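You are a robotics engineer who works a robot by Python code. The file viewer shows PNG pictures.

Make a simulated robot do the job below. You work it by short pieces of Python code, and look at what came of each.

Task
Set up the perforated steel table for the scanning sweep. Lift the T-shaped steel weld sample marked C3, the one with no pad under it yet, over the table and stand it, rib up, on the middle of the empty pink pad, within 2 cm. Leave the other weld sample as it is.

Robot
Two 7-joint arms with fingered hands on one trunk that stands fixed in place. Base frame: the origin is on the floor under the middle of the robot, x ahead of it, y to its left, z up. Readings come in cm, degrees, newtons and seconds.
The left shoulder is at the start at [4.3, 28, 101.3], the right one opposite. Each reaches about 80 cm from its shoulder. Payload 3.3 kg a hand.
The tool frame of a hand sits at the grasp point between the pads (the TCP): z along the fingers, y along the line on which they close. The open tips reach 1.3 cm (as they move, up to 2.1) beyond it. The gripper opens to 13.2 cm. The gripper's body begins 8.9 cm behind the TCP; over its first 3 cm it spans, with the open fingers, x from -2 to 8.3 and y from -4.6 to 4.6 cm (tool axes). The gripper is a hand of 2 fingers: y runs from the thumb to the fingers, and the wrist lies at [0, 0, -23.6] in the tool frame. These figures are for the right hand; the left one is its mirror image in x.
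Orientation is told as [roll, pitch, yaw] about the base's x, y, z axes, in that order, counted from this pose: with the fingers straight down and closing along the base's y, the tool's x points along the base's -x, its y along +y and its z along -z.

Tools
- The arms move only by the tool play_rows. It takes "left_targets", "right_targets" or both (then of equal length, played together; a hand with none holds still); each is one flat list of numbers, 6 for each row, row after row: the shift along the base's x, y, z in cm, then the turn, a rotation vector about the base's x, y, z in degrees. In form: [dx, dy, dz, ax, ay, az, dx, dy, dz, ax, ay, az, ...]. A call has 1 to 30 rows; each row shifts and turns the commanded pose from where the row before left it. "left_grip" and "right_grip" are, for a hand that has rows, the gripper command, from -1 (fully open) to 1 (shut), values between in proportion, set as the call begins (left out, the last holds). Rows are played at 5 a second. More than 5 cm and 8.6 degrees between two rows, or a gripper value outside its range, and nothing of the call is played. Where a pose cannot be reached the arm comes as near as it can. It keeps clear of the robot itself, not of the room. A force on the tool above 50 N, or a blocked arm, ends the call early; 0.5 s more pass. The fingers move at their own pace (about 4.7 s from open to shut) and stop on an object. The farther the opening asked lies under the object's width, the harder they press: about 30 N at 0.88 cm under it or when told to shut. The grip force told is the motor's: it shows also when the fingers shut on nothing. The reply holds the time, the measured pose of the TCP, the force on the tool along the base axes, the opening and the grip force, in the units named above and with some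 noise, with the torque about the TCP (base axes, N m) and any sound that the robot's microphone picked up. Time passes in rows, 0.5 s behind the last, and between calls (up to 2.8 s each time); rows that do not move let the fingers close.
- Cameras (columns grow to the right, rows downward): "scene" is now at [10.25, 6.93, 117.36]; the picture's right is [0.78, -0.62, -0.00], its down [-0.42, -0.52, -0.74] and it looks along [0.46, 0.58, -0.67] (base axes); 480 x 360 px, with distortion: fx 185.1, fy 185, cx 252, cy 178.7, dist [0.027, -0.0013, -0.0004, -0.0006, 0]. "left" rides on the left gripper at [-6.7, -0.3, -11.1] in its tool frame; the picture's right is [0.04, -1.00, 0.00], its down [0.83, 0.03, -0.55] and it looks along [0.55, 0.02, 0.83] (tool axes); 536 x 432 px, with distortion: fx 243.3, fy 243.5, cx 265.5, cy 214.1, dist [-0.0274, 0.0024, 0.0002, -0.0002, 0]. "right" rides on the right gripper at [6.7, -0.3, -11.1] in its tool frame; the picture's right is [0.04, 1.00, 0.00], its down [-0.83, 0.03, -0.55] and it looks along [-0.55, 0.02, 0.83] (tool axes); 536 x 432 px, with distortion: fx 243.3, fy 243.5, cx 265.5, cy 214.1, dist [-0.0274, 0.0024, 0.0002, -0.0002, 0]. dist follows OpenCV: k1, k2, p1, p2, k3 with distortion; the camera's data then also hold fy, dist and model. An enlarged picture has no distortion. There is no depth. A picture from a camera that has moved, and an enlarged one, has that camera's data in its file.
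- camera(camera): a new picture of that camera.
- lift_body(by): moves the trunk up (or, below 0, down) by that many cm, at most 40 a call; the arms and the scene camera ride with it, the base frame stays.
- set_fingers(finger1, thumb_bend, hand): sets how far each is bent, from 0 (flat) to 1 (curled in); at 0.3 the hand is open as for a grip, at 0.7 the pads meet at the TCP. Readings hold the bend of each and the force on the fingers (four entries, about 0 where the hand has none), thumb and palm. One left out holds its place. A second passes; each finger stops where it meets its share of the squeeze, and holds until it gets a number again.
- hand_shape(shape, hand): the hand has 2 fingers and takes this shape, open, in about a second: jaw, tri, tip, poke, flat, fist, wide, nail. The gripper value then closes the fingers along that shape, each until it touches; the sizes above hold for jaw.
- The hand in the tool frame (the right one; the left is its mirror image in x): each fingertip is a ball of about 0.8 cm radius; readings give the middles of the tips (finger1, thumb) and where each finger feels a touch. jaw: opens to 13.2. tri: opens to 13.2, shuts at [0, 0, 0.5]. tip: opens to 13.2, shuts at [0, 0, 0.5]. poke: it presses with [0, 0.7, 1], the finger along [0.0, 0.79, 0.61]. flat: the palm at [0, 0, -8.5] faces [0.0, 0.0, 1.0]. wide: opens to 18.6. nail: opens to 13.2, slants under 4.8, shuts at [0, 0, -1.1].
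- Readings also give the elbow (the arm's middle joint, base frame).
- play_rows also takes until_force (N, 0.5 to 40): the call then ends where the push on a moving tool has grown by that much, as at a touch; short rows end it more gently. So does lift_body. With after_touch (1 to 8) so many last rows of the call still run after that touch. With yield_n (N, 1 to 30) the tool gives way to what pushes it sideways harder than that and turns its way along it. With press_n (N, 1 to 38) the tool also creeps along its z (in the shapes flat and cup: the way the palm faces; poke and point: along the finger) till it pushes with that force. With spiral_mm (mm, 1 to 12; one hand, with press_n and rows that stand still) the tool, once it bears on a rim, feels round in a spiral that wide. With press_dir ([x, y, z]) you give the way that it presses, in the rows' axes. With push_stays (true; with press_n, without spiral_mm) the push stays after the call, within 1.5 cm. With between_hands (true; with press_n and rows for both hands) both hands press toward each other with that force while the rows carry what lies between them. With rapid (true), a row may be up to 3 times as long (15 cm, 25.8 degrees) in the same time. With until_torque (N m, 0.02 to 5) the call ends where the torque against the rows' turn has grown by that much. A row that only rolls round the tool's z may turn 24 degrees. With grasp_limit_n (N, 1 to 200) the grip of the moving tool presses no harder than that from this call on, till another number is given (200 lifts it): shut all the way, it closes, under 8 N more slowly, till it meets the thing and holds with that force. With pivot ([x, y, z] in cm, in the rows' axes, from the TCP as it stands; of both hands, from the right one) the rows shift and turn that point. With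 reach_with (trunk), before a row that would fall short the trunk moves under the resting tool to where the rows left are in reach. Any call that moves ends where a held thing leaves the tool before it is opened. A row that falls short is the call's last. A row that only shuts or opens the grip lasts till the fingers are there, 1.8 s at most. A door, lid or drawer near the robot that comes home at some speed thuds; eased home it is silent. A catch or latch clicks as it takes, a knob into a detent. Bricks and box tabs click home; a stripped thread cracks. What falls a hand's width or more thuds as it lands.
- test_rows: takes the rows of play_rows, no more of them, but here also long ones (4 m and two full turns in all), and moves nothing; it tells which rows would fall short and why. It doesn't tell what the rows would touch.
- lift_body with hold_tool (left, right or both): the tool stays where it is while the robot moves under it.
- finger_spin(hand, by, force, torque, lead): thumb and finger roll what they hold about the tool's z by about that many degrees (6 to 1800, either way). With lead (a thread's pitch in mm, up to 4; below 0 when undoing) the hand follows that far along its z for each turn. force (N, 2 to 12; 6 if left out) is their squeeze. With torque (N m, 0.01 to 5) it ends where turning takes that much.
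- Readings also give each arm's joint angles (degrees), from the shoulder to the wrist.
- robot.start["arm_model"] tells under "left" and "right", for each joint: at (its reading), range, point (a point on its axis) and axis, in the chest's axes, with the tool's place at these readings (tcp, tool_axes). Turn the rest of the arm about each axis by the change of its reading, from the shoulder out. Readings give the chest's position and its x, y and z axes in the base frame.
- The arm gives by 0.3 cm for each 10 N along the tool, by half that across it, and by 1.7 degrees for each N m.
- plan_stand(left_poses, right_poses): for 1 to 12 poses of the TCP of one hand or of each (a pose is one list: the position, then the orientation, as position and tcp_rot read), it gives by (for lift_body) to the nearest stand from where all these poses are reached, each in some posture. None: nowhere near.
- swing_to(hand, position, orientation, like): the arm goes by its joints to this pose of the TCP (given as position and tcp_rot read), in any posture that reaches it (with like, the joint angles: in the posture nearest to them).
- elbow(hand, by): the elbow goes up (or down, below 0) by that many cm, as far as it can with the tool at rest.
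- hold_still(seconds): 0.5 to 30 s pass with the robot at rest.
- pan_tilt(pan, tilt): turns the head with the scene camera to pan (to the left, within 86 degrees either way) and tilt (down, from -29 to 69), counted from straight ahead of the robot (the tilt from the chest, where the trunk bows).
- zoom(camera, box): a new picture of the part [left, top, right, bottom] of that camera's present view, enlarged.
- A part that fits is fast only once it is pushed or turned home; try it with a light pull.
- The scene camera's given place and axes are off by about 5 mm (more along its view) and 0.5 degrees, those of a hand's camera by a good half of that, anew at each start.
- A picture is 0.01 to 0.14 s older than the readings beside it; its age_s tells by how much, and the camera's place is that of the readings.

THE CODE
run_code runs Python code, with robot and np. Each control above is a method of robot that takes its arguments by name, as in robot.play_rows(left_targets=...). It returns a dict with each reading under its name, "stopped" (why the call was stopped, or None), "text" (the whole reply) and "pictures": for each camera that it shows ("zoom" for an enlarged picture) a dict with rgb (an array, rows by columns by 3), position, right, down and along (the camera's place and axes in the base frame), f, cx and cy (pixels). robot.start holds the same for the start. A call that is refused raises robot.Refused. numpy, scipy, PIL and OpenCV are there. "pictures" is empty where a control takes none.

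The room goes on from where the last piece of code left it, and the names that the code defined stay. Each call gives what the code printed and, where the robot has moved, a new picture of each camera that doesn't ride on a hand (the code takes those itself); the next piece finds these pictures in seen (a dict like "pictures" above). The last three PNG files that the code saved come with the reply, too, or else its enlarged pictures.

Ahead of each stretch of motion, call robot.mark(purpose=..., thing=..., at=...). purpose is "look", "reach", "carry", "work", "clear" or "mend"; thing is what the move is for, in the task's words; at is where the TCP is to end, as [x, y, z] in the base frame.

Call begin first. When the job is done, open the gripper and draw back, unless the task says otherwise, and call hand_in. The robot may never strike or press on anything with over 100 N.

Request:
begin()

```text
The code runs in /workdir/runs/start0.
clock: 0.0
left_position: [36.19, 40.62, 108.04]
left_tcp_rot: [-0.1, 0.1, 0.0]
left_contact_force: [-0.2, 0.4, 0.1]
left_wrist_torque: [0.0, 0.0, -0.01]
left_opening: 13.19
left_grasp_force: 0.1
left_shape: jaw
left_bend: [0.3, 0.3]
left_finger forces: [0.0, 0.0, 0.0, 0.1, 0.0, 0.0]
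left_fingertips: [[-0.07, 7.42, 0.5], [0.03, -7.55, 0.51]]
left_joint angles: [155.7, -8.4, 140.9, 66.1, -82.7, 115.0, 155.8]
left_elbow: [21.11, 25.49, 125.28]
right_position: [27.9, 5.68, 110.25]
right_tcp_rot: [-0.1, 0.0, 0.0]
right_contact_force: [0.1, -0.3, -0.2]
right_wrist_torque: [0.0, 0.02, -0.03]
right_opening: 13.15
right_grasp_force: 0.0
right_shape: jaw
right_bend: [0.3, 0.3]
right_finger forces: [0.0, 0.0, 0.0, 0.0, 0.0, 0.0]
right_fingertips: [[0.06, 7.36, 0.51], [0.05, -7.37, 0.49]]
right_joint angles: [166.6, -18.7, -127.0, 52.5, 25.4, 102.1, 170.0]
right_elbow: [14.76, -16.64, 125.98]
trunk travel left (down, up): [-29.6, 46.5]
chest position: [2.72, 0.21, 101.51]
chest axes: [[0.9936, 0.0002, -0.1132], [-0.0004, 1.0, -0.0015], [0.1132, 0.0015, 0.9936]]
head pan, tilt: [51.4, 41.7]
at 0 s; pictures: scene
```

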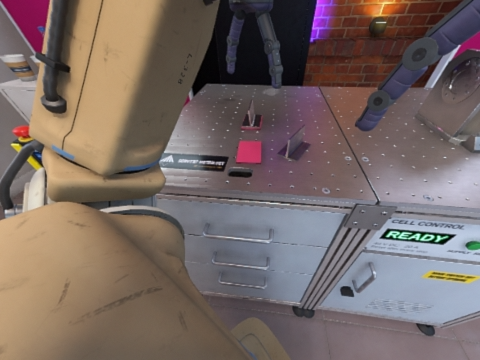

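```python
from PIL import Image
import json
def save(p,name,scale=1):
    im=Image.fromarray(np.asarray(p['rgb']).astype(np.uint8))
    if scale!=1: im=im.resize((int(im.width*scale),int(im.height*scale)),Image.LANCZOS)
    im.save(name)
def info(p): return {k:(np.round(v,4).tolist() if not isinstance(v,str) else v) for k,v in p.items() if k!='rgb'}
z=robot.zoom(camera='scene',box=[215,85,335,175])['pictures']['zoom']; save(z,'z1.png'); print(info(z), z['rgb'].shape)
l0=robot.camera(camera='left')['pictures']['left']; save(l0,'l0.png',2); print(info(l0))
r0=robot.camera(camera='right')['pictures']['right']; save(r0,'r0.png',2); print(info(r0))
print(robot.start.keys()); print(robot.start['arm_model'])
print(info(robot.start['pictures']['scene']))
```

```text
{'position': [10.25, 6.93, 117.36], 'right': [0.7816, -0.6238, -0.0018], 'down': [-0.4179, -0.5214, -0.744], 'along': [0.4631, 0.5822, -0.6682], 'f': 741.7, 'cx': 148.3, 'cy': 372.9, 'age_s': 0.029} (358, 480, 3)
{'position': [42.76, 40.29, 119.1], 'right': [-0.0404, -0.9992, 0.0012], 'down': [-0.8317, 0.0342, 0.5542], 'along': [-0.5538, 0.0215, -0.8323], 'f': 243.3, 'cx': 265.5, 'cy': 214.1, 'fy': 243.5, 'dist': [-0.0274, 0.0024, 0.0002, -0.0002, 0.0], 'model': 'radial', 'age_s': 0.048}
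{'position': [21.22, 5.4, 121.34], 'right': [-0.0417, 0.9991, -0.0011], 'down': [0.8329, 0.0354, 0.5524], 'along': [0.552, 0.0221, -0.8336], 'f': 243.3, 'cx': 265.5, 'cy': 214.1, 'fy': 243.5, 'dist': [-0.0274, 0.0024, 0.0002, -0.0002, 0.0], 'model': 'radial', 'age_s': 0.037}
dict_keys(['stopped', 'text', 'clock', 'left_position', 'left_tcp_rot', 'left_contact_force', 'left_wrist_torque', 'left_opening', 'left_grasp_force', 'left_shape', 'left_bend', 'left_finger forces', 'left_fingertips', 'left_joint angles', 'left_elbow', 'right_position', 'right_tcp_rot', 'right_contact_force', 'right_wrist_torque', 'right_opening', 'right_grasp_force', 'right_shape', 'right_bend', 'right_finger forces', 'right_fingertips', 'right_joint angles', 'right_elbow', 'trunk travel left (down, up)', 'chest position', 'chest axes', 'head pan, tilt', 'pictures', 'arm_model'])
{'left': {'at': [155.7, -8.43, 140.87, 66.14, -82.67, 115.04, 155.85], 'range': [[-66.0, 170.0], [-23.0, 147.0], [-147.0, 147.0], [2.0, 144.0], [-84.0, 84.0], [-115.0, 115.0], [-172.0, 172.0]], 'point': [[1.64, 21.27, 0.1], [1.64, 27.87, 0.11], [5.16, 26.58, 7.99], [15.51, 25.34, 25.74], [32.44, 34.37, 31.38], [29.49, 40.21, 34.07], [30.12, 40.23, 28.61]], 'axis': [[0.0002, -1.0, -0.0014], [-0.9128, -0.0007, 0.4083], [-0.4039, 0.1478, -0.9028], [-0.5298, 0.7667, 0.3626], [-0.0677, 0.3879, -0.9192], [-0.9061, -0.4096, -0.1061], [-0.1154, -0.002, 0.9933]], 'slides': [False, False, False, False, False, False, False], 'tcp': [32.21, 40.26, 10.59], 'tool_axes': [[-0.9933, -0.0005, -0.1154], [-0.0007, 1.0, 0.0019], [0.1154, 0.002, -0.9933]]}, 'right': {'at': [166.6, -18.73, -126.96, 52.48, 25.36, 102.06, 169.99], 'range': [[-66.0, 170.0], [-23.0, 147.0], [-147.0, 147.0], [2.0, 144.0], [-84.0, 84.0], [-115.0, 115.0], [-172.0, 172.0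]], 'point': [[1.64, -21.56, 0.03], [1.65, -28.17, 0.02], [3.53, -25.38, 8.08], [9.43, -16.71, 25.79], [19.89, -1.55, 33.59], [20.91, 5.27, 35.21], [21.55, 5.28, 29.75]], 'axis': [[0.0002, -1.0, -0.0014], [0.9736, 0.0005, -0.2284], [0.2162, 0.3198, 0.9225], [-0.8221, 0.5693, -0.0047], [-0.1493, -0.2076, 0.9668], [-0.9782, 0.1737, -0.1137], [0.1158, 0.0019, -0.9933]], 'slides': [False, False, False, False, False, False, False], 'tcp': [23.65, 5.31, 11.74], 'tool_axes': [[-0.9933, -0.0002, -0.1158], [-0.0004, 1.0, 0.0019], [0.1158, 0.0019, -0.9933]]}}
{'position': [10.25, 6.93, 117.36], 'right': [0.7816, -0.6238, -0.0018], 'down': [-0.4179, -0.5214, -0.744], 'along': [0.4631, 0.5822, -0.6682], 'f': 185.1, 'cx': 252.0, 'cy': 178.7, 'fy': 185.0, 'dist': [0.027, -0.0013, -0.0004, -0.0006, 0.0], 'model': 'radial', 'age_s': 0.029}
at 0 s; pictures: z1.png, l0.png, r0.png
```

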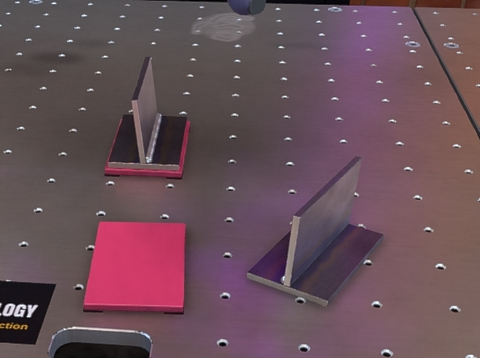

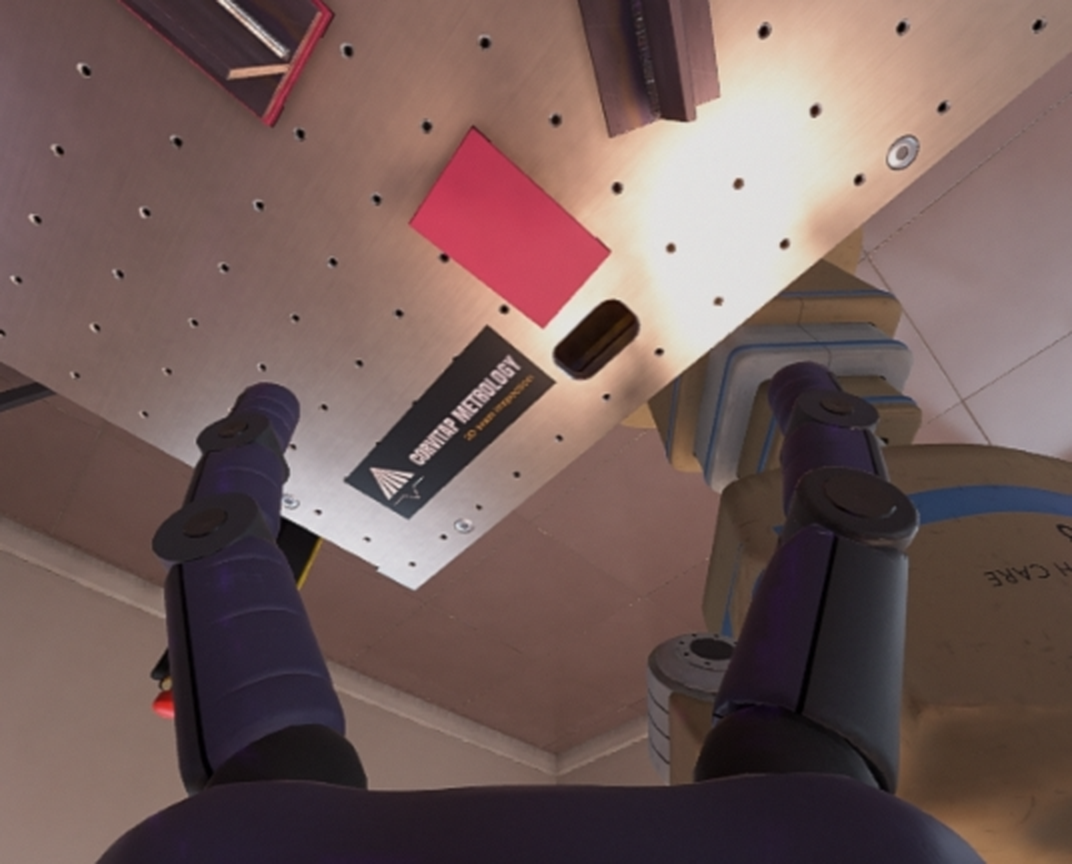

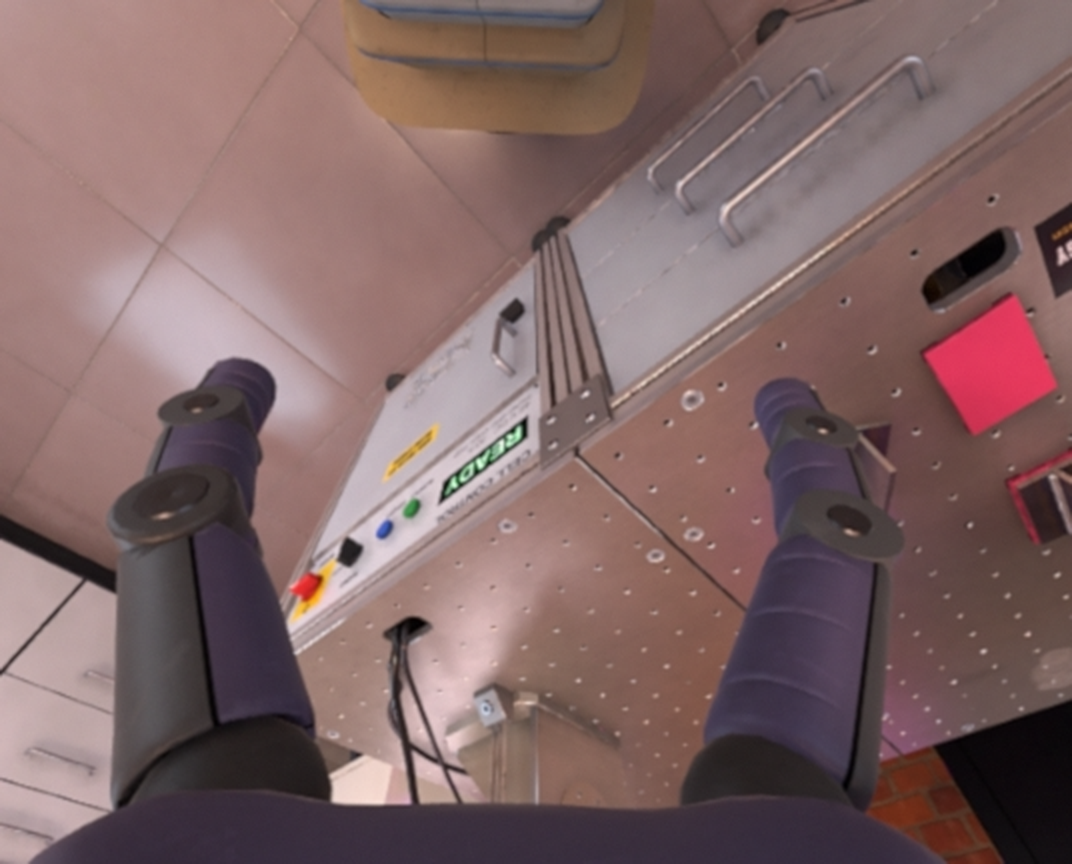

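```python
zs=robot.zoom(camera='scene',box=[268,116,322,166])['pictures']['zoom']; save(zs,'zs.png',2); print(info(zs), zs['rgb'].shape)
zp=robot.zoom(camera='scene',box=[222,130,276,180])['pictures']['zoom']; save(zp,'zp.png',2); print(info(zp), zp['rgb'].shape)
zl=robot.zoom(camera='left',box=[190,0,380,190])['pictures']['zoom']; save(zl,'zl.png',2); print(info(zl), zl['rgb'].shape)
```

```text
{'position': [10.25, 6.93, 117.36], 'right': [0.7816, -0.6238, -0.0018], 'down': [-0.4179, -0.5214, -0.744], 'along': [0.4631, 0.5822, -0.6682], 'f': 1330.5, 'cx': -68.2, 'cy': 449.1, 'age_s': 0.029} (358, 480, 3)
{'position': [10.25, 6.93, 117.36], 'right': [0.7816, -0.6238, -0.0018], 'down': [-0.4179, -0.5214, -0.744], 'along': [0.4631, 0.5822, -0.6682], 'f': 1328.4, 'cx': 261.4, 'cy': 349.0, 'age_s': 0.029} (358, 480, 3)
{'position': [42.76, 40.29, 119.1], 'right': [-0.0404, -0.9992, 0.0012], 'down': [-0.8317, 0.0342, 0.5542], 'along': [-0.5538, 0.0215, -0.8323], 'f': 539.2, 'cx': 223.1, 'cy': 487.2, 'age_s': 0.048} (434, 536, 3)
at 0 s; pictures: zs.png, zp.png, zl.png
```

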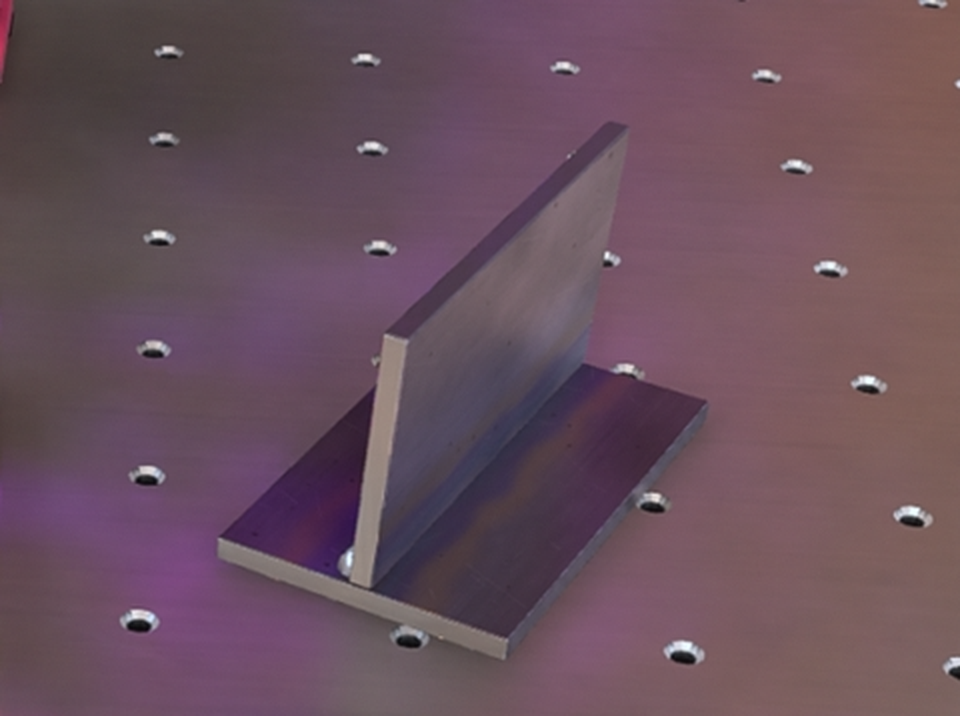

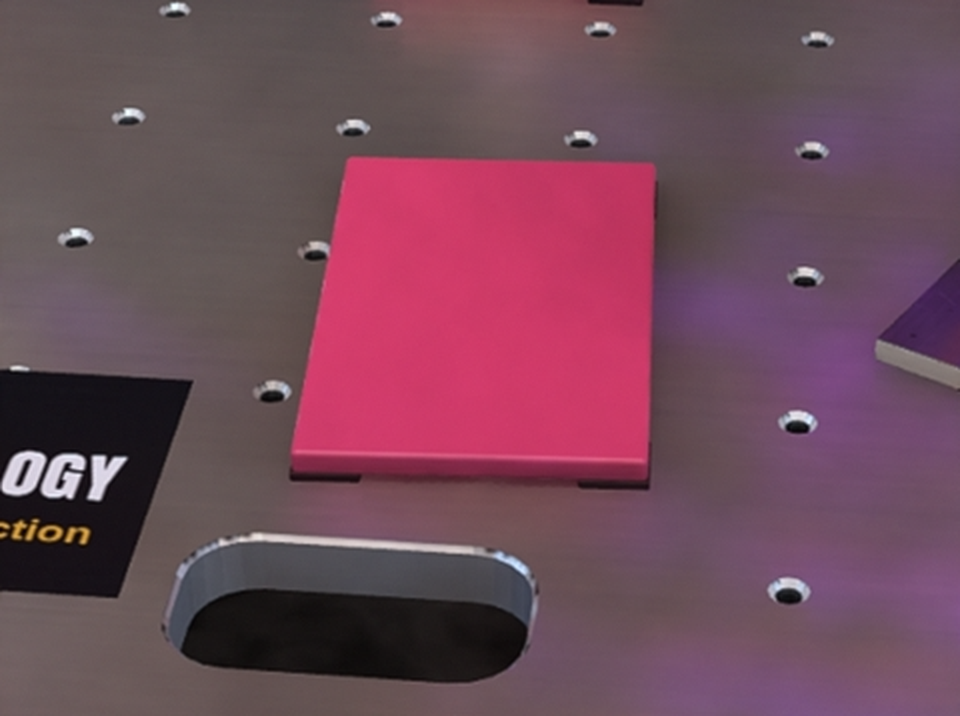

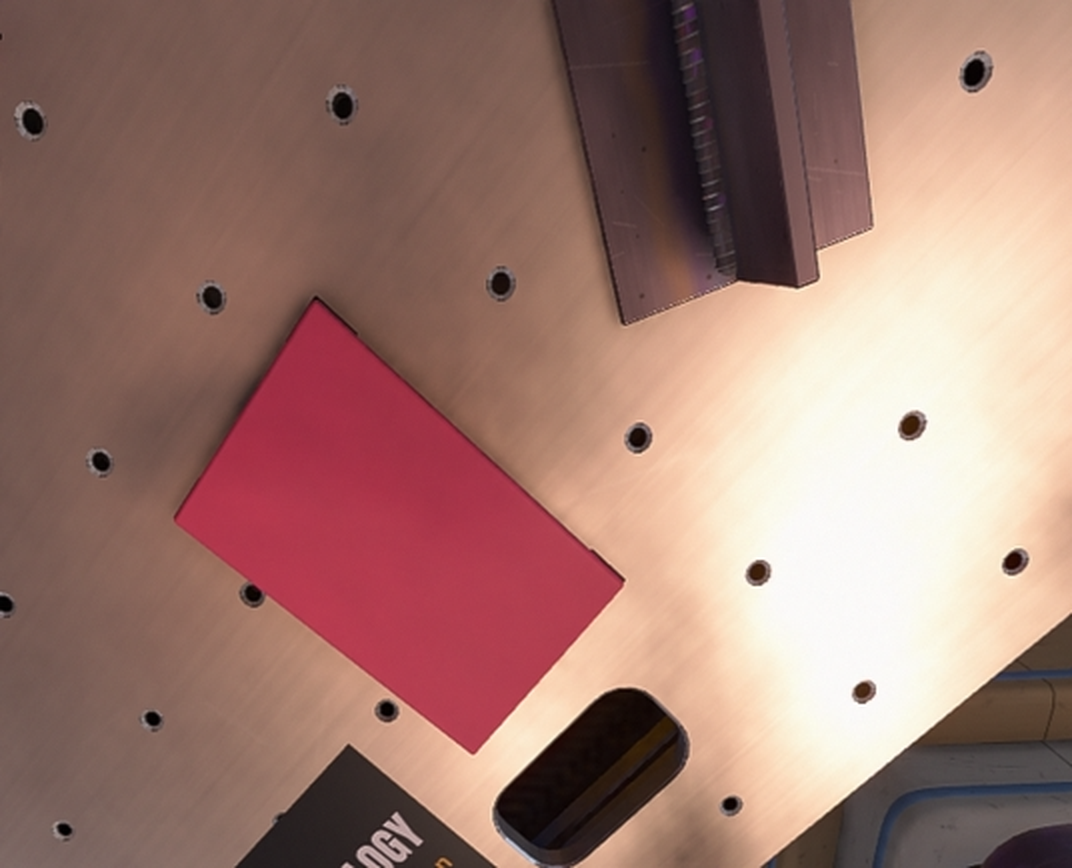

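```python
import cv2
def ray(p,uv,s=2):
    u=(uv[0]+0.5)/s-0.5; v=(uv[1]+0.5)/s-0.5
    if 'dist' in p:
        K=np.array([[p['f'],0,p['cx']],[0,p.get('fy',p['f']),p['cy']],[0,0,1]])
        x,y=cv2.undistortPoints(np.array([[[u,v]]],float),K,np.array(p['dist'],float))[0,0]
    else:
        x=(u-p['cx'])/p['f']; y=(v-p['cy'])/p['f']
    d=x*np.array(p['right'])+y*np.array(p['down'])+np.array(p['along'])
    return np.array(p['position'],float), d/np.linalg.norm(d)
def tri(*rs):
    A=np.zeros((3,3));b=np.zeros(3)
    for o,d in rs:
        M=np.eye(3)-np.outer(d,d);A+=M;b+=M@o
    X=np.linalg.solve(A,b)
    return X,[round(float(np.linalg.norm(np.cross(X-o,d))),2) for o,d in rs]
def onz(r,z):
    o,d=r; return o+d*(z-o[2])/d[2]
def proj(p,X,s=2):
    v=np.array(X,float)-np.array(p['position'])
    x=v@np.array(p['right']);y=v@np.array(p['down']);w=v@np.array(p['along'])
    x/=w;y/=w
    if 'dist' in p:
        k=p['dist'];r2=x*x+y*y;g=1+k[0]*r2+k[1]*r2*r2
        x,y=x*g+2*k[2]*x*y+k[3]*(r2+2*x*x), y*g+k[2]*(r2+2*y*y)+2*k[3]*x*y
    return np.array([(p['cx']+p['f']*x+.5)*s-.5,(p['cy']+p.get('fy',p['f'])*y+.5)*s-.5])
np.set_printoptions(precision=2,suppress=True)
print('pad')
for a,b in [((348,157),(175,518)),((655,164),(316,297)),((646,461),(624,581)),((293,452),(474,754))]:
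    print(tri(ray(zp,a),ray(zl,b)))
print('holes')
for a,b in [((314,251),(253,593)),((272,392),(387,710)),((581,139),(211,297)),((352,128),(100,462)),((812,151),(342,104)),((805,277),(501,283)),((797,422),(638,437)),((789,591),(758,572))]:
    print(tri(ray(zp,a),ray(zl,b)))
print('sample')
for a,b in [((219,540),(624,324)),((507,641),(873,227)),((385,335),(799,287)),((408,338),(818,279))]:
    print(tri(ray(zs,a),ray(zl,b)))
print('pad with right')
for a,b,c in [((348,157),(175,518),(1057,389)),((655,164),(316,297),(974,434)),((646,461),(624,581),(924,353)),((293,452),(474,754),(1015,295))]:
    print(tri(ray(r0,c),ray(zl,b)),tri(ray(r0,c),ray(zl,b),ray(zp,a)))
zo=robot.zoom(camera='scene',box=[228,90,278,138])['pictures']['zoom']; save(zo,'zo.png',2)
zr=robot.zoom(camera='right',box=[400,130,536,280])['pictures']['zoom']; save(zr,'zr.png',2)
s0=robot.camera(camera='scene')['pictures']['scene']; save(s0,'s0.png',2.5)
```

```text
pad
(array([37.53, 47.43, 88.89]), [0.25, 0.25])
(array([42.28, 43.2 , 88.86]), [0.27, 0.27])
(array([35.47, 35.56, 88.87]), [0.29, 0.29])
(array([30.72, 39.75, 88.91]), [0.3, 0.3])
holes
(array([35.42, 45.75, 88.28]), [0.27, 0.27])
(array([31.95, 42.26, 88.29]), [0.3, 0.3])
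(array([42.39, 45.78, 88.27]), [0.3, 0.3])
(array([38.88, 49.25, 88.28]), [0.28, 0.28])
(array([45.9 , 42.28, 88.24]), [0.28, 0.28])
(array([42.39, 38.77, 88.28]), [0.29, 0.29])
(array([38.91, 35.28, 88.3 ]), [0.3, 0.3])
(array([35.43, 31.77, 88.3 ]), [0.32, 0.32])
sample
(array([41.45, 35.82, 88.72]), [0.3, 0.3])
(array([43.14, 30.16, 88.79]), [0.29, 0.29])
(array([42.19, 33.16, 94.01]), [0.29, 0.29])
(array([42.32, 32.8 , 94.05]), [0.32, 0.32])
pad with right
(array([37.36, 47.65, 88.53]), [0.09, 0.09]) (array([37.47, 47.44, 88.76]), [0.16, 0.24, 0.3])
(array([42.09, 43.45, 88.23]), [0.01, 0.01]) (array([42.18, 43.22, 88.64]), [0.3, 0.22, 0.4])
(array([35.1 , 35.62, 88.1 ]), [0.03, 0.03]) (array([35.3 , 35.48, 88.6 ]), [0.38, 0.25, 0.47])
(array([30.3 , 39.91, 88.32]), [0.06, 0.06]) (array([30.55, 39.71, 88.7 ]), [0.32, 0.27, 0.43])
at 0 s; pictures: zo.png, zr.png, s0.png
```

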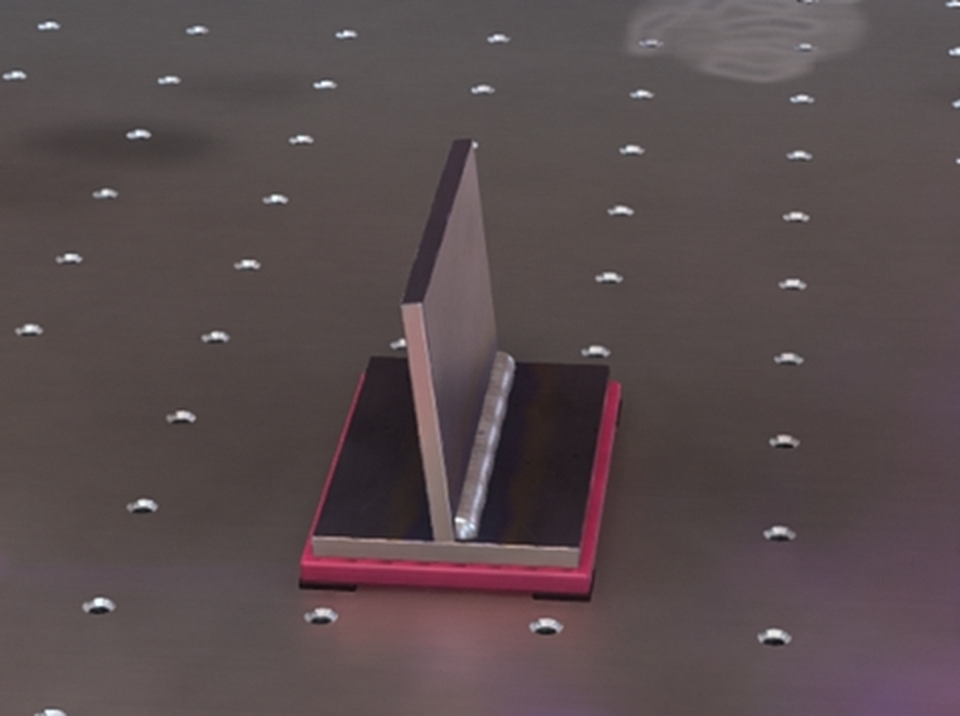

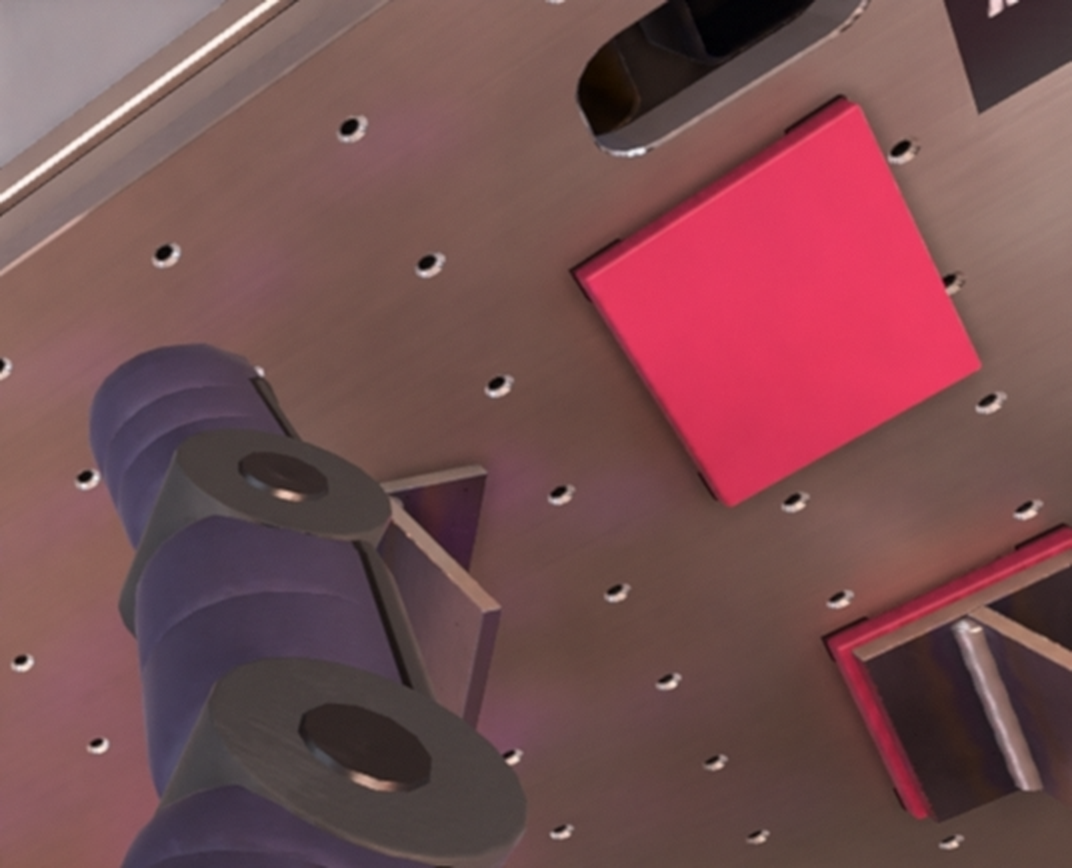

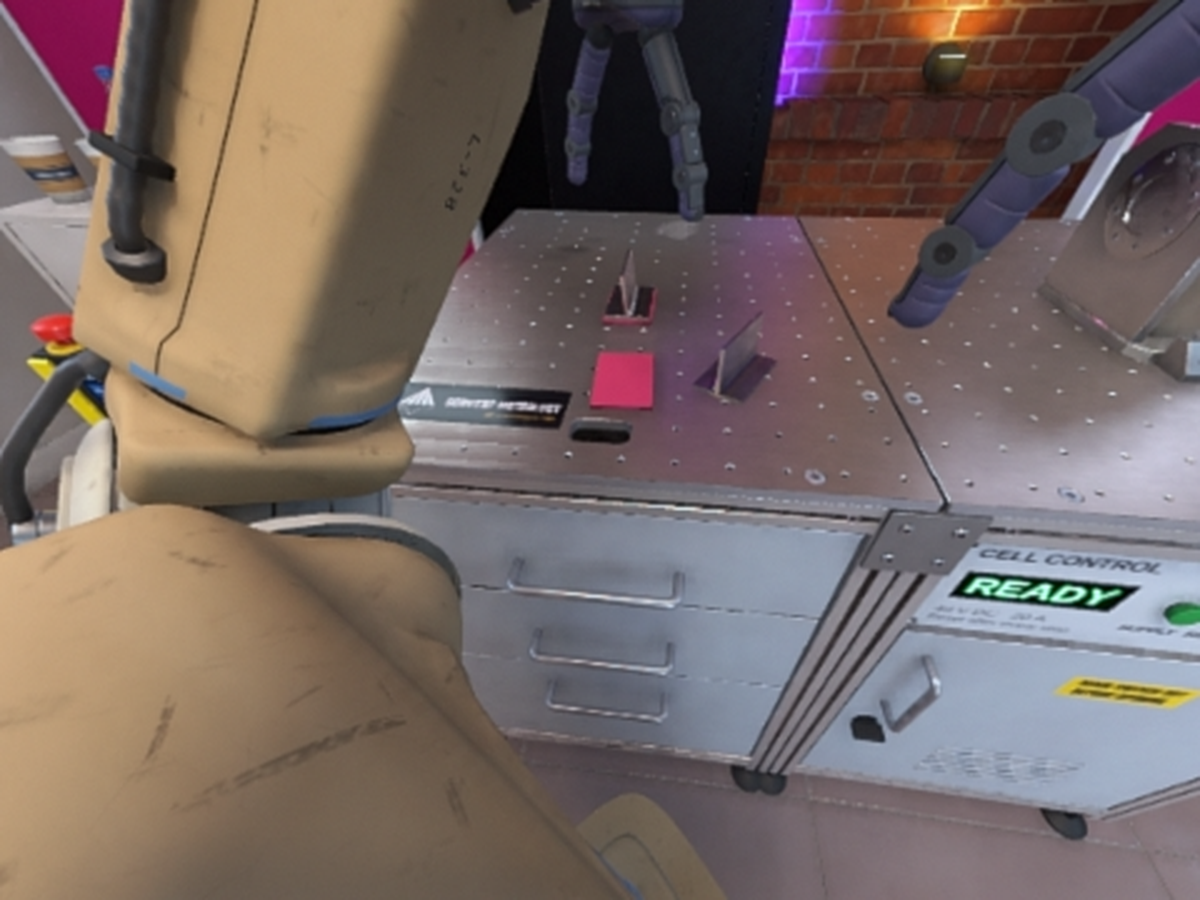

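```python
from scipy.optimize import least_squares
from scipy.spatial.transform import Rotation as Rot
# observations: name -> list of (cam id, pic, uv)
obs={
'pFL':[(0,zp,(348,157)),(1,zl,(175,518)),(2,zr,(982,366))],
'pFR':[(0,zp,(655,164)),(1,zl,(316,298)),(2,zr,(731,507))],
'pNR':[(0,zp,(646,461)),(1,zl,(624,581)),(2,zr,(585,283))],
'pNL':[(0,zp,(293,452)),(1,zl,(474,754)),(2,zr,(861,106))],
'h1':[(0,zp,(272,392)),(1,zl,(387,710)),(2,zr,(904,151))],
'h2':[(0,zp,(581,139)),(1,zl,(211,297)),(2,zr,(795,502))],
'h3':[(0,zp,(352,128)),(1,zl,(100,462)),(2,zr,(991,402))],
'h4':[(0,zp,(812,151)),(1,zl,(342,104)),(2,zr,(617,592))],
'h5':[(0,zp,(805,277)),(1,zl,(501,283)),(2,zr,(561,494))],
'h6':[(0,zp,(797,422)),(1,zl,(638,437)),(2,zr,(499,386))],
'h7':[(0,zp,(789,591)),(1,zl,(758,572)),(2,zr,(430,265))],
'bNL':[(0,zs,(219,540)),(1,zl,(624,324)),(2,zr,(487,473))],
'bNR':[(0,zs,(507,641)),(1,zl,(873,227))],
'rNL':[(0,zs,(385,335)),(1,zl,(799,287)),(2,zr,(501,609))],
'rNR':[(0,zs,(408,338)),(1,zl,(818,279)),(2,zr,(483,612))],
}
names=list(obs)
def adj(p,c):
    R=Rot.from_rotvec(np.radians(c[3:])).as_matrix()
    q=dict(p); q['position']=np.array(p['position'])+c[:3]
    for k in('right','down','along'): q[k]=R@np.array(p[k])
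    return q
X0=np.array([tri(*[ray(p,uv) for _,p,uv in obs[n]])[0] for n in names])
def res(x):
    C=x[:18].reshape(3,6);X=x[18:].reshape(-1,3);r=[]
    for i,n in enumerate(names):
        for c,p,uv in obs[n]: r+=list((proj(adj(p,C[c]),X[i])-uv)/1.5)
    for c,s in enumerate([1,.55,.55]): r+=list(C[c][:3]/(.4*s))+list(C[c][3:]/(.4*s))
    return np.array(r)
so=least_squares(res,np.r_[np.zeros(18),X0.ravel()])
C=so.x[:18].reshape(3,6);X=dict(zip(names,so.x[18:].reshape(-1,3)))
print(C,so.cost)
for n in names: print(n,X[n])
print('pitch',np.linalg.norm(X['h4']-X['h7'])/3)
zsa=adj(zs,C[0])
zt=(X['rNL'][2]+X['rNR'][2])/2
fL=onz(ray(zsa,(609,122)),zt);fR=onz(ray(zsa,(629,126)),zt);bF=onz(ray(zsa,(708,402)),X['bNR'][2])
print(fL,fR,bF)
near=(X['rNL']+X['rNR'])/2;far=(fL+fR)/2
cen=(near+far)/2;d=far-near
print('centre',cen,'len',np.linalg.norm(d),'yaw',np.degrees(np.arctan2(d[1],d[0])),np.degrees(np.arctan2(*(bF-X['bNR'])[[1,0]])))
padc=np.mean([X[k] for k in('pFL','pFR','pNR','pNL')],0);d=X['pFL']+X['pFR']-X['pNL']-X['pNR']
print('pad',padc,np.degrees(np.arctan2(d[1],d[0])),np.linalg.norm(d)/2,np.linalg.norm(X['pFL']-X['pFR']))
zoa=adj(zo,C[0])
print('other',[onz(ray(zoa,uv),zt+.6) for uv in [(412,304),(463,140)]])
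```

```text
[[-0.57 -0.17  0.19 -0.    0.38 -0.02]
 [ 0.15 -0.14  0.08  0.    0.05  0.13]
 [ 0.03  0.19 -0.14 -0.05 -0.15  0.  ]] 11.34860412128899
pFL [37.32 47.61 88.44]
pFR [42.15 43.32 88.45]
pNR [35.28 35.54 88.49]
pNL [30.41 39.77 88.56]
h1 [31.67 42.32 87.88]
h2 [42.29 45.93 87.79]
h3 [38.72 49.47 87.79]
h4 [45.85 42.39 87.78]
h5 [42.29 38.81 87.85]
h6 [38.76 35.27 87.9 ]
h7 [35.24 31.71 87.93]
bNL [41.34 35.82 88.33]
bNR [43.07 30.11 88.41]
rNL [42.12 33.13 93.72]
rNR [42.25 32.76 93.75]
pitch 5.02087945831249
[51.44 35.93 93.73] [51.61 35.57 93.73] [52.47 32.98 88.41]
centre [46.86 34.35 93.73] len 9.751542140075177 yaw 16.717923988529087 16.983847665828655
pad [36.29 41.56 88.48] 48.574672879205416 10.417563316364793 6.458079968366294
other [array([44.58, 52.5 , 94.33]), array([51.4 , 59.34, 94.33])]
at 0 s; pictures: none, as the robot has not moved
```

```python
p0=np.array(robot.start['left_position'])
W=[(46.86,34.35,98.5,16.8),(46.86,34.35,91.6,16.8),(46.86,34.35,96.5,16.8),(36.29,41.56,96.5,48.6),(36.29,41.56,92.2,48.6),(36.29,41.56,104,48.6)]
rows=[];prev=np.r_[p0,0]
for w in W:
    d=np.array(w)-prev;rows+=[d[0],d[1],d[2],0,0,d[3]];prev=np.array(w)
print(robot.test_rows(left_targets=[float(v) for v in rows])['text'])
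print(robot.plan_stand(left_poses=[[w[0],w[1],w[2],0,0,w[3]] for w in W])['text'])
```

```text
left hand would fall short: row 1, 2, 3, 4, 5, 6 (row 1: joint 5, 6 at its end (1 is at the shoulder); short by 14.6 cm and 16.0 degrees; another posture of the arm reaches the last pose; with reach_with the robot looks for a place from which the rows are in reach)
left fingertips at the last pose, as now bent (base frame): [[30.6, 46.3, 103.6], [41.8, 36.4, 103.6]]
by: 10.0
at 0 s; pictures: scene
```

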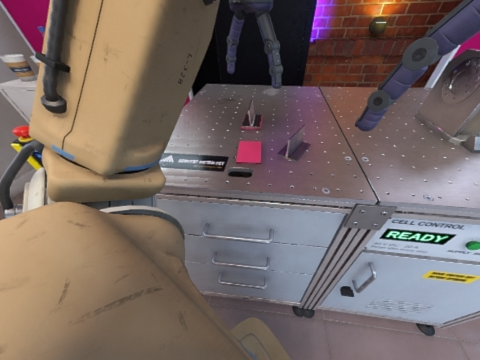

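```python
AM=robot.start['arm_model']
chestP=np.array(robot.start['chest position']);chestR=np.array(robot.start['chest axes']).T
def fk(hand,q,cp=None,cR=None,full=False):
    cp=chestP if cp is None else cp; cR=chestR if cR is None else cR
    m=AM[hand];R=np.eye(3);t=np.zeros(3);pts=[]
    for i in range(7):
        a=np.array(m['axis'][i]);a=a/np.linalg.norm(a);p=np.array(m['point'][i])
        pts.append(cp+cR@(R@p+t))
        Ri=Rot.from_rotvec(a*np.radians(q[i]-m['at'][i])).as_matrix()
        t=R@(p-Ri@p)+t;R=R@Ri
    P=cp+cR@(R@np.array(m['tcp'])+t);T=cR@R@np.array(m['tool_axes']).T
    return (P,T,pts) if full else (P,T)
R0=np.diag([-1.,1,-1])
def ori(r,p,y): return Rot.from_euler('xyz',[r,p,y],degrees=True).as_matrix()@R0
for h in('left','right'):
    print(fk(h,robot.start[h+'_joint angles'],full=True))
def ik(hand,P,T,q0,cp=None,w=0.002,margin=0):
    lo,hi=np.array(AM[hand]['range']).T;lo=lo+margin;hi=hi-margin
    q0=np.array(q0,float)
    def f(q):
        p,t=fk(hand,q,cp)
        return np.r_[p-P,np.degrees(Rot.from_matrix(t@T.T).as_rotvec())*.5,w*(q-q0)]
    s=least_squares(f,np.clip(q0,lo+.01,hi-.01),bounds=(lo,hi),max_nfev=60)
    return s.x,np.linalg.norm(s.fun[:6])
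rng=np.random.default_rng(0)
import time;t0=time.time()
for hand in('left','right'):
  lo,hi=np.array(AM[hand]['range']).T
  for dz in(0,10,20):
    for flip in (0,180):
      for w in (W[1],W[4]):
        q,e=ik(hand,np.array(w[:3]),ori(0,0,w[3]+flip),robot.start[hand+'_joint angles'],chestP+[0,0,dz])
        print(hand,dz,flip,w,np.round(q),round(e,2))
print(time.time()-t0)
```

```text
(array([ 35.92,  40.51, 108.33]), array([[-1., -0.,  0.],
       [-0.,  1.,  0.],
       [-0.,  0., -1.]]), [array([  4.35,  21.48, 101.39]), array([  4.35,  28.08, 101.39]), array([  8.74,  26.81, 108.83]), array([ 21.04,  25.61, 125.29]), array([ 38.49,  34.64, 128.97]), array([ 35.86,  40.49, 131.97]), array([ 35.87,  40.5 , 126.47])])
(array([ 27.56,   5.5 , 110.5 ]), array([[-1., -0.,  0.],
       [-0.,  1., -0.],
       [-0., -0., -1.]]), [array([  4.36, -21.35, 101.39]), array([  4.37, -27.96, 101.39]), array([  7.15, -25.16, 109.18]), array([ 15.02, -16.47, 126.1 ]), array([ 26.3 ,  -1.31, 132.64]), array([ 27.5 ,   5.51, 134.13]), array([ 27.51,   5.51, 128.63])])
left 0 0 (46.86, 34.35, 91.6, 16.8) [126.  -4. 147.  40. -84. 115. 172.] 9.96
left 0 0 (36.29, 41.56, 92.2, 48.6) [140.   7. 135.  64. -84. 115. 172.] 15.19
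left 0 180 (46.86, 34.35, 91.6, 16.8) [120.  -8. 147.  31. -84. 115.  13.] 5.8
left 0 180 (36.29, 41.56, 92.2, 48.6) [134.   2. 147.  52. -84. 114.  27.] 8.56
left 10 0 (46.86, 34.35, 91.6, 16.8) [110.  -0. 147.  27. -84. 115. 172.] 13.28
left 10 0 (36.29, 41.56, 92.2, 48.6) [122.  20. 147.  46. -84. 115. 172.] 18.68
left 10 180 (46.86, 34.35, 91.6, 16.8) [ 99.  -4. 147.   8. -84. 115.  22.] 7.32
left 10 180 (36.29, 41.56, 92.2, 48.6) [113.   6. 147.  35. -84. 115.  30.] 12.19
left 20 0 (46.86, 34.35, 91.6, 16.8) [ 93.   3. 147.  10. -84. 115. 172.] 16.44
left 20 0 (36.29, 41.56, 92.2, 48.6) [109.  22. 147.  37. -84. 115. 172.] 22.18
left 20 180 (46.86, 34.35, 91.6, 16.8) [ 88.  -4. 147.   2. -84. 115.  26.] 8.28
left 20 180 (36.29, 41.56, 92.2, 48.6) [ 84.   8. 147.   2. -84. 115.  46.] 13.34
right 0 0 (46.86, 34.35, 91.6, 16.8) [ 133.  -23. -111.   60.  -39.   37.   91.] 21.96
right 0 0 (36.29, 41.56, 92.2, 48.6) [ 137.  -23. -102.   69.  -37.   33.   70.] 24.98
right 0 180 (46.86, 34.35, 91.6, 16.8) [105. -23.   7.   2. -75. -63. 172.] 28.81
right 0 180 (36.29, 41.56, 92.2, 48.6) [ 91. -23. -54.  49. -73. -17. 172.] 31.25
right 10 0 (46.86, 34.35, 91.6, 16.8) [ 115.  -23. -102.   59.  -51.   18.   76.] 21.73
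right 10 0 (36.29, 41.56, 92.2, 48.6) [115. -23. -97.  70. -49.  14.  55.] 25.15
right 10 180 (46.86, 34.35, 91.6, 16.8) [ 60. -23. -44.  58. -50. -57. 172.] 26.65
right 10 180 (36.29, 41.56, 92.2, 48.6) [ 69. -23. -59.  61. -61. -36. 172.] 28.75
right 20 0 (46.86, 34.35, 91.6, 16.8) [ 94. -23. -93.  54. -57.  -3.  59.] 21.86
right 20 0 (36.29, 41.56, 92.2, 48.6) [ 90. -23. -90.  66. -56.  -8.  36.] 25.35
right 20 180 (46.86, 34.35, 91.6, 16.8) [ 53. -23. -50.  57. -44. -59. 172.] 23.92
right 20 180 (36.29, 41.56, 92.2, 48.6) [ 58. -23. -66.  63. -53. -44. 172.] 26.47
0.7123911380767822
at 0 s; pictures: none, as the robot has not moved
```

```python
hand='left';lo,hi=np.array(AM[hand]['range']).T;qs=np.array(robot.start['left_joint angles'])
t0=time.time()
for dz in(0,10,20,30):
  for flip in(0,180):
    sol=[]
    for k in range(25):
        q0=rng.uniform(lo,hi)
        q,e=ik(hand,np.array(W[0][:3]),ori(0,0,W[0][3]+flip),q0,chestP+[0,0,dz],margin=2)
        if e>.2: continue
        path=[q];ok=True
        for w in W[1:]:
            q2,e=ik(hand,np.array(w[:3]),ori(0,0,w[3]+flip),path[-1],chestP+[0,0,dz],margin=2)
            path.append(q2); ok&=e<.2
        sol.append((np.linalg.norm(q-qs),ok,path))
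    sol.sort(key=lambda s:s[0])
    print('dz',dz,'flip',flip,len(sol))
    for s in sol[:4]+sol[-2:]: print('  ',round(s[0]),s[1],np.round(s[2][0]),np.round(s[2][1]),np.round(s[2][4]))
print(time.time()-t0)
```

```text
dz 0 flip 0 0
dz 0 flip 180 0
dz 10 flip 0 8
   257 True [143.  -9. 141.  81.  56.  52. -50.] [136. -11. 140.  87.  52.  41. -55.] [144. -10. 129. 113.  46.  33. -51.]
   265 True [134. -13. 121.  73.  82.  40. -36.] [126. -17. 119.  81.  75.  31. -44.] [130. -17. 108. 111.  71.  27. -45.]
   265 True [134. -13. 121.  73.  82.  40. -36.] [126. -17. 119.  81.  75.  31. -44.] [130. -17. 108. 111.  71.  27. -45.]
   265 True [134. -13. 121.  73.  82.  40. -36.] [126. -17. 119.  81.  75.  31. -44.] [130. -17. 108. 111.  71.  27. -45.]
   404 False [ 143.   23. -145.   78.  -68.   48. -120.] [ 136.   27. -142.   85.  -62.   37. -113.] [ 152.   51. -145.  110.  -72.   27.  -84.]
   404 False [ 143.   23. -145.   78.  -68.   48. -120.] [ 136.   27. -142.   85.  -62.   37. -113.] [ 152.   51. -145.  110.  -72.   27.  -84.]
dz 10 flip 180 7
   151 True [145.  -7. 145.  83.  50.  53. 126.] [138. -10. 144.  88.  46.  42. 122.] [147.  -8. 133. 114.  41.  34. 127.]
   151 True [145.  -7. 145.  83.  50.  53. 126.] [138. -10. 144.  88.  46.  42. 122.] [147.  -8. 133. 114.  41.  34. 127.]
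   151 True [145.  -7. 145.  83.  50.  53. 126.] [138. -10. 144.  88.  46.  42. 122.] [147.  -8. 133. 114.  41.  34. 127.]
   184 True [134. -13. 121.  73.  82.  40. 144.] [126. -17. 119.  81.  75.  31. 136.] [130. -17. 108. 111.  71.  27. 135.]
   304 False [ 137.   26. -132.   73.  -82.   40.   53.] [ 130.   31. -129.   81.  -75.   31.   61.] [ 149.   53. -139.  110.  -77.   25.   95.]
   311 False [ 143.   23. -145.   78.  -68.   48.   61.] [ 136.   27. -142.   85.  -62.   37.   67.] [ 152.   51. -145.  110.  -72.   27.   96.]
dz 20 flip 0 8
   263 True [134. -10. 145.  89.  43.  38. -60.] [124. -10. 145.  88.  41.  29. -60.] [131.  -5. 137. 113.  38.  18. -53.]
   264 True [132. -12. 139.  88.  50.  36. -56.] [123. -12. 141.  87.  46.  28. -58.] [129.  -7. 133. 113.  44.  17. -52.]
   267 True [128. -15. 131.  85.  61.  33. -51.] [119. -15. 132.  85.  56.  25. -53.] [124. -11. 125. 112.  53.  15. -49.]
   279 True [116. -19. 109.  79.  82.  21. -41.] [108. -20. 111.  80.  75.  14. -43.] [110. -17. 105. 110.  75.   9. -44.]
   403 False [ -60.  145.   64.   79.  -82.   21. -122.] [ -64.  145.   54.   83.  -67.   19. -116.] [-57. 119.  56. 110. -76.   8. -85.]
   403 False [ -60.  145.   64.   79.  -82.   21. -122.] [ -64.  145.   54.   83.  -67.   19. -116.] [-57. 119.  56. 110. -76.   8. -85.]
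dz 20 flip 180 14
   155 True [134. -10. 145.  89.  43.  38. 120.] [124. -10. 145.  88.  41.  29. 120.] [131.  -5. 137. 113.  38.  18. 127.]
   155 True [134. -10. 145.  89.  43.  38. 120.] [124. -10. 145.  88.  41.  29. 120.] [131.  -5. 137. 113.  38.  18. 127.]
   198 True [116. -19. 109.  79.  82.  21. 139.] [108. -20. 111.  80.  75.  14. 137.] [110. -17. 105. 110.  75.   9. 136.]
   198 True [116. -19. 109.  79.  82.  21. 139.] [108. -20. 111.  80.  75.  14. 137.] [110. -17. 105. 110.  75.   9. 136.]
   313 True [ 133.   28. -144.   86.  -57.   34.   70.] [ 124.   29. -144.   86.  -51.   26.   72.] [ 135.   54. -145.  111.  -62.   13.   98.]
   314 True [ 133.   27. -145.   86.  -56.   34.   70.] [ 124.   28. -145.   86.  -50.   27.   72.] [ 135.   54. -145.  111.  -62.   13.   98.]
dz 30 flip 0 9
   267 True [120. -10. 145.  86.  40.  26. -60.] [108.  -9. 145.  79.  39.  21. -57.] [114.  -2. 141. 105.  38.   6. -49.]
   269 True [115. -14. 134.  84.  53.  22. -53.] [105. -12. 137.  77.  48.  18. -52.] [110.  -6. 133. 104.  47.   4. -45.]
   270 True [115. -14. 134.  83.  53.  22. -53.] [105. -12. 136.  77.  48.  17. -51.] [109.  -7. 133. 104.  47.   3. -45.]
   282 True [101. -20. 106.  77.  77.   8. -40.] [ 93. -18. 110.  70.  70.   4. -37.] [ 94. -15. 109. 101.  72.  -6. -36.]
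   405 True [ 119.   28. -145.   85.  -48.   24. -108.] [ 108.   26. -145.   78.  -43.   20. -108.] [ 116.   52. -145.  104.  -49.    3.  -84.]
   405 True [ 119.   28. -145.   85.  -48.   24. -108.] [ 108.   26. -145.   78.  -43.   20. -108.] [ 116.   52. -145.  104.  -49.    3.  -84.]
dz 30 flip 180 12
   161 True [120. -10. 145.  86.  40.  26. 120.] [108.  -9. 145.  79.  39.  21. 123.] [114.  -2. 141. 105.  38.   6. 131.]
   161 True [120. -10. 145.  86.  40.  26. 120.] [108.  -9. 145.  79.  39.  21. 123.] [114.  -2. 141. 105.  38.   6. 131.]
   212 True [ 98. -21.  99.  75.  82.   4. 142.] [ 90. -19. 103.  69.  74.   0. 146.] [ 90. -16. 103. 100.  77.  -8. 145.]
   212 True [ 98. -21.  99.  75.  82.   4. 142.] [ 90. -19. 103.  69.  74.   0. 146.] [ 90. -16. 103. 100.  77.  -8. 145.]
   293 True [  98.   37. -100.   75.  -82.    4.   54.] [  90.   35. -103.   69.  -73.    1.   51.] [  89.   61. -101.  100.  -74.   -7.   87.]
   318 True [ 119.   28. -145.   85.  -48.   24.   72.] [ 108.   26. -145.   78.  -43.   20.   72.] [ 116.   52. -145.  104.  -49.    3.   96.]
13.860662460327148
at 0 s; pictures: none, as the robot has not moved
```

```python
for dz in(-15,-8,0,10):
  for pitch in(-45,-30,-15,15,30,45):
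    out=[]
    for w in (W[1],W[4]):
        q,e=ik('left',np.array(w[:3]),ori(0,pitch,w[3]),qs,chestP+[0,0,dz])
        out+=[np.round(q),round(e,1)]
    print(dz,pitch,*out)
print('other posture at dz 0')
for pitch in(-30,-20,-10,0,10):
    out=[]
    for w in (W[0],W[1],W[3],W[4],W[5]):
        q,e=ik('left',np.array(w[:3]),ori(0,pitch,w[3]),[140,-10,138,85,55,45,-50],chestP)
        out+=[round(e,1)]
    print(pitch,*out,np.round(q))
for dz in(12,15):
 for flip,j7 in((0,-50),(180,130)):
  q1,e=ik('left',np.array(W[0][:3]),ori(0,0,W[0][3]+flip),[138,-11,136,84,58,42,j7],chestP+[0,0,dz])
  print(dz,flip,np.round(q1),e)
  for s in np.linspace(0,1,9):
    P,T=fk('left',qs+(q1-qs)*s,chestP+[0,0,dz]);print('   ',P,Rot.from_matrix(T@R0).as_euler('xyz',degrees=True))
```

```text
-15 -45 [144.  -0. 147.  23. -84. 115. 172.] 16.4 [160. -13. 120.  60. -84. 115. 172.] 20.3
-15 -30 [146.  -4. 147.  35. -84. 115. 172.] 12.0 [158. -11. 122.  65. -84. 115. 172.] 16.0
-15 -15 [146.  -6. 147.  44. -84. 115. 172.] 8.5 [156.  -9. 124.  69. -84. 115. 172.] 12.7
-15 15 [144. -10. 147.  58. -84. 115. 172.] 10.3 [152.  -4. 130.  78. -84. 115. 172.] 11.4
-15 30 [142. -11. 147.  64. -83. 115. 172.] 14.5 [150.  -2. 133.  82. -84. 115. 172.] 13.8
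-15 45 [140. -12. 147.  70. -76. 115. 172.] 19.0 [148.   1. 137.  88. -84. 115. 172.] 17.2
-8 -45 [134.   3. 147.  16. -84. 115. 172.] 19.6 [155.  -8. 123.  58. -84. 115. 172.] 24.3
-8 -30 [137.  -1. 147.  30. -84. 115. 172.] 14.9 [153.  -6. 125.  62. -84. 115. 172.] 19.7
-8 -15 [138.  -4. 147.  40. -84. 115. 172.] 10.7 [151.  -4. 127.  67. -84. 115. 172.] 15.5
-8 15 [136.  -8. 147.  54. -84. 115. 172.] 8.4 [146.   1. 133.  75. -84. 115. 172.] 10.8
-8 30 [134. -10. 147.  60. -84. 115. 172.] 11.8 [144.   3. 136.  79. -84. 115. 172.] 11.5
-8 45 [132. -11. 147.  66. -79. 115. 172.] 16.1 [141.   6. 140.  84. -84. 115. 172.] 14.1
0 -45 [118.   7. 147.   2. -84. 115. 172.] 22.8 [144.   5. 130.  46. -84. 115. 172.] 28.8
0 -30 [124.   2. 147.  20. -84. 115. 172.] 18.2 [143.   5. 131.  53. -84. 115. 172.] 23.9
0 -15 [126.  -1. 147.  32. -84. 115. 172.] 13.7 [142.   6. 133.  59. -84. 115. 172.] 19.3
0 15 [125.  -6. 147.  48. -84. 115. 172.] 8.4 [137.   8. 138.  68. -84. 115. 172.] 12.1
0 30 [124.  -8. 147.  54. -84. 115. 172.] 10.1 [135.  10. 141.  73. -84. 115. 172.] 10.9
0 45 [122.  -9. 147.  60. -81. 115. 172.] 13.9 [132.  11. 144.  77. -84. 115. 172.] 12.0
10 -45 [108.   6. 147.   2. -84. 115. 172.] 26.4 [117.  28. 147.  12. -84. 115. 172.] 32.5
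10 -30 [105.   6. 147.   2. -84. 115. 172.] 21.5 [120.  25. 147.  26. -84. 115. 172.] 27.8
10 -15 [108.   3. 147.  16. -84. 115. 172.] 17.2 [122.  22. 147.  37. -84. 115. 172.] 23.1
10 15 [111.  -3. 147.  36. -84. 115. 172.] 10.7 [122.  19. 147.  54. -84. 115. 172.] 14.8
10 30 [110.  -5. 147.  43. -84. 115. 172.] 10.6 [121.  17. 147.  61. -84. 115. 172.] 12.3
10 45 [109.  -7. 147.  50. -84. 115. 172.] 13.1 [120.  16. 147.  68. -84. 115. 172.] 12.0
other posture at dz 0
-30 0.0 0.1 3.5 1.8 4.3 [170. -23. 123. 105.  45.  49. -49.]
-20 0.0 0.0 0.6 0.0 0.8 [170. -23. 122. 104.  51.  54. -43.]
-10 0.0 0.0 0.0 0.0 0.0 [170. -14. 127.  95.  56.  64. -36.]
0 0.3 0.0 0.0 0.0 0.0 [170.   1. 138.  84.  57.  77. -26.]
10 4.0 1.3 0.0 0.0 1.3 [169.  13. 147.  77.  61.  88. -15.]
12 0 [140. -11. 137.  82.  60.  47. -49.] 0.0001246636873493596
    [ 35.92  40.51 120.33] [ 0.05 -0.15  0.  ]
    [ 33.99  43.74 119.07] [ -3.47  12.7  -41.81]
    [ 34.    47.17 117.98] [-18.11  15.23 -86.98]
    [ 35.87  49.95 116.33] [ -29.97    3.4  -130.06]
    [ 39.05  51.23 113.66] [ -29.34  -14.66 -170.7 ]
    [ 42.62  50.39 109.93] [-14.95 -26.71 143.92]
    [ 45.6   47.13 105.58] [  3.03 -23.64  96.1 ]
    [ 47.16  41.6  101.43] [  8.72 -10.32  54.64]
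    [46.86 34.35 98.5 ] [-0.  -0.  16.8]
12 180 [140. -11. 137.  82.  60.  47. 131.] 0.00012404629283237464
    [ 35.92  40.51 120.33] [ 0.05 -0.15  0.  ]
    [ 33.99  43.74 119.07] [  1.74  13.05 -18.73]
    [ 34.    47.17 117.98] [ -1.64  23.45 -39.88]
    [ 35.87  49.94 116.33] [ -8.94  28.91 -63.96]
    [ 39.04  51.22 113.66] [-16.7  28.3 -88.8]
    [ 42.61  50.39 109.94] [ -20.76   22.64 -111.35]
    [ 45.59  47.13 105.58] [ -19.16   14.44 -130.72]
    [ 47.16  41.6  101.43] [ -11.98    6.22 -147.73]
    [46.86 34.35 98.5 ] [   0.     0.  -163.2]
15 0 [136. -12. 136.  85.  58.  42. -52.] 4.190662091529907e-05
    [ 35.92  40.51 123.33] [ 0.05 -0.15  0.  ]
    [ 33.89  43.94 121.85] [ -3.45  13.62 -41.87]
    [ 33.89  47.57 120.59] [-19.2   16.46 -87.58]
    [ 35.84  50.5  118.72] [ -31.97    3.73 -130.83]
    [ 39.13  51.88 115.7 ] [ -31.29  -15.66 -171.18]
    [ 42.77  51.03 111.47] [-15.69 -28.53 143.05]
    [ 45.73  47.65 106.54] [  3.69 -24.97  94.62]
    [ 47.22  41.9  101.84] [  9.41 -10.7   53.68]
    [46.86 34.35 98.5 ] [-0.   0.  16.8]
15 180 [136. -12. 136.  85.  58.  42. 128.] 4.241360478864694e-05
    [ 35.92  40.51 123.33] [ 0.05 -0.15  0.  ]
    [ 33.89  43.94 121.85] [  2.13  13.89 -18.7 ]
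    [ 33.89  47.56 120.59] [ -1.43  25.05 -40.09]
    [ 35.84  50.5  118.72] [ -9.52  30.87 -64.89]
    [ 39.12  51.87 115.7 ] [-18.16  30.01 -90.5 ]
    [ 42.76  51.02 111.48] [ -22.5    23.73 -113.26]
    [ 45.72  47.65 106.55] [ -20.59   14.91 -132.29]
    [ 47.21  41.9  101.85] [ -12.75    6.32 -148.65]
    [46.86 34.35 98.5 ] [   0.    -0.  -163.2]
at 0 s; pictures: none, as the robot has not moved
```

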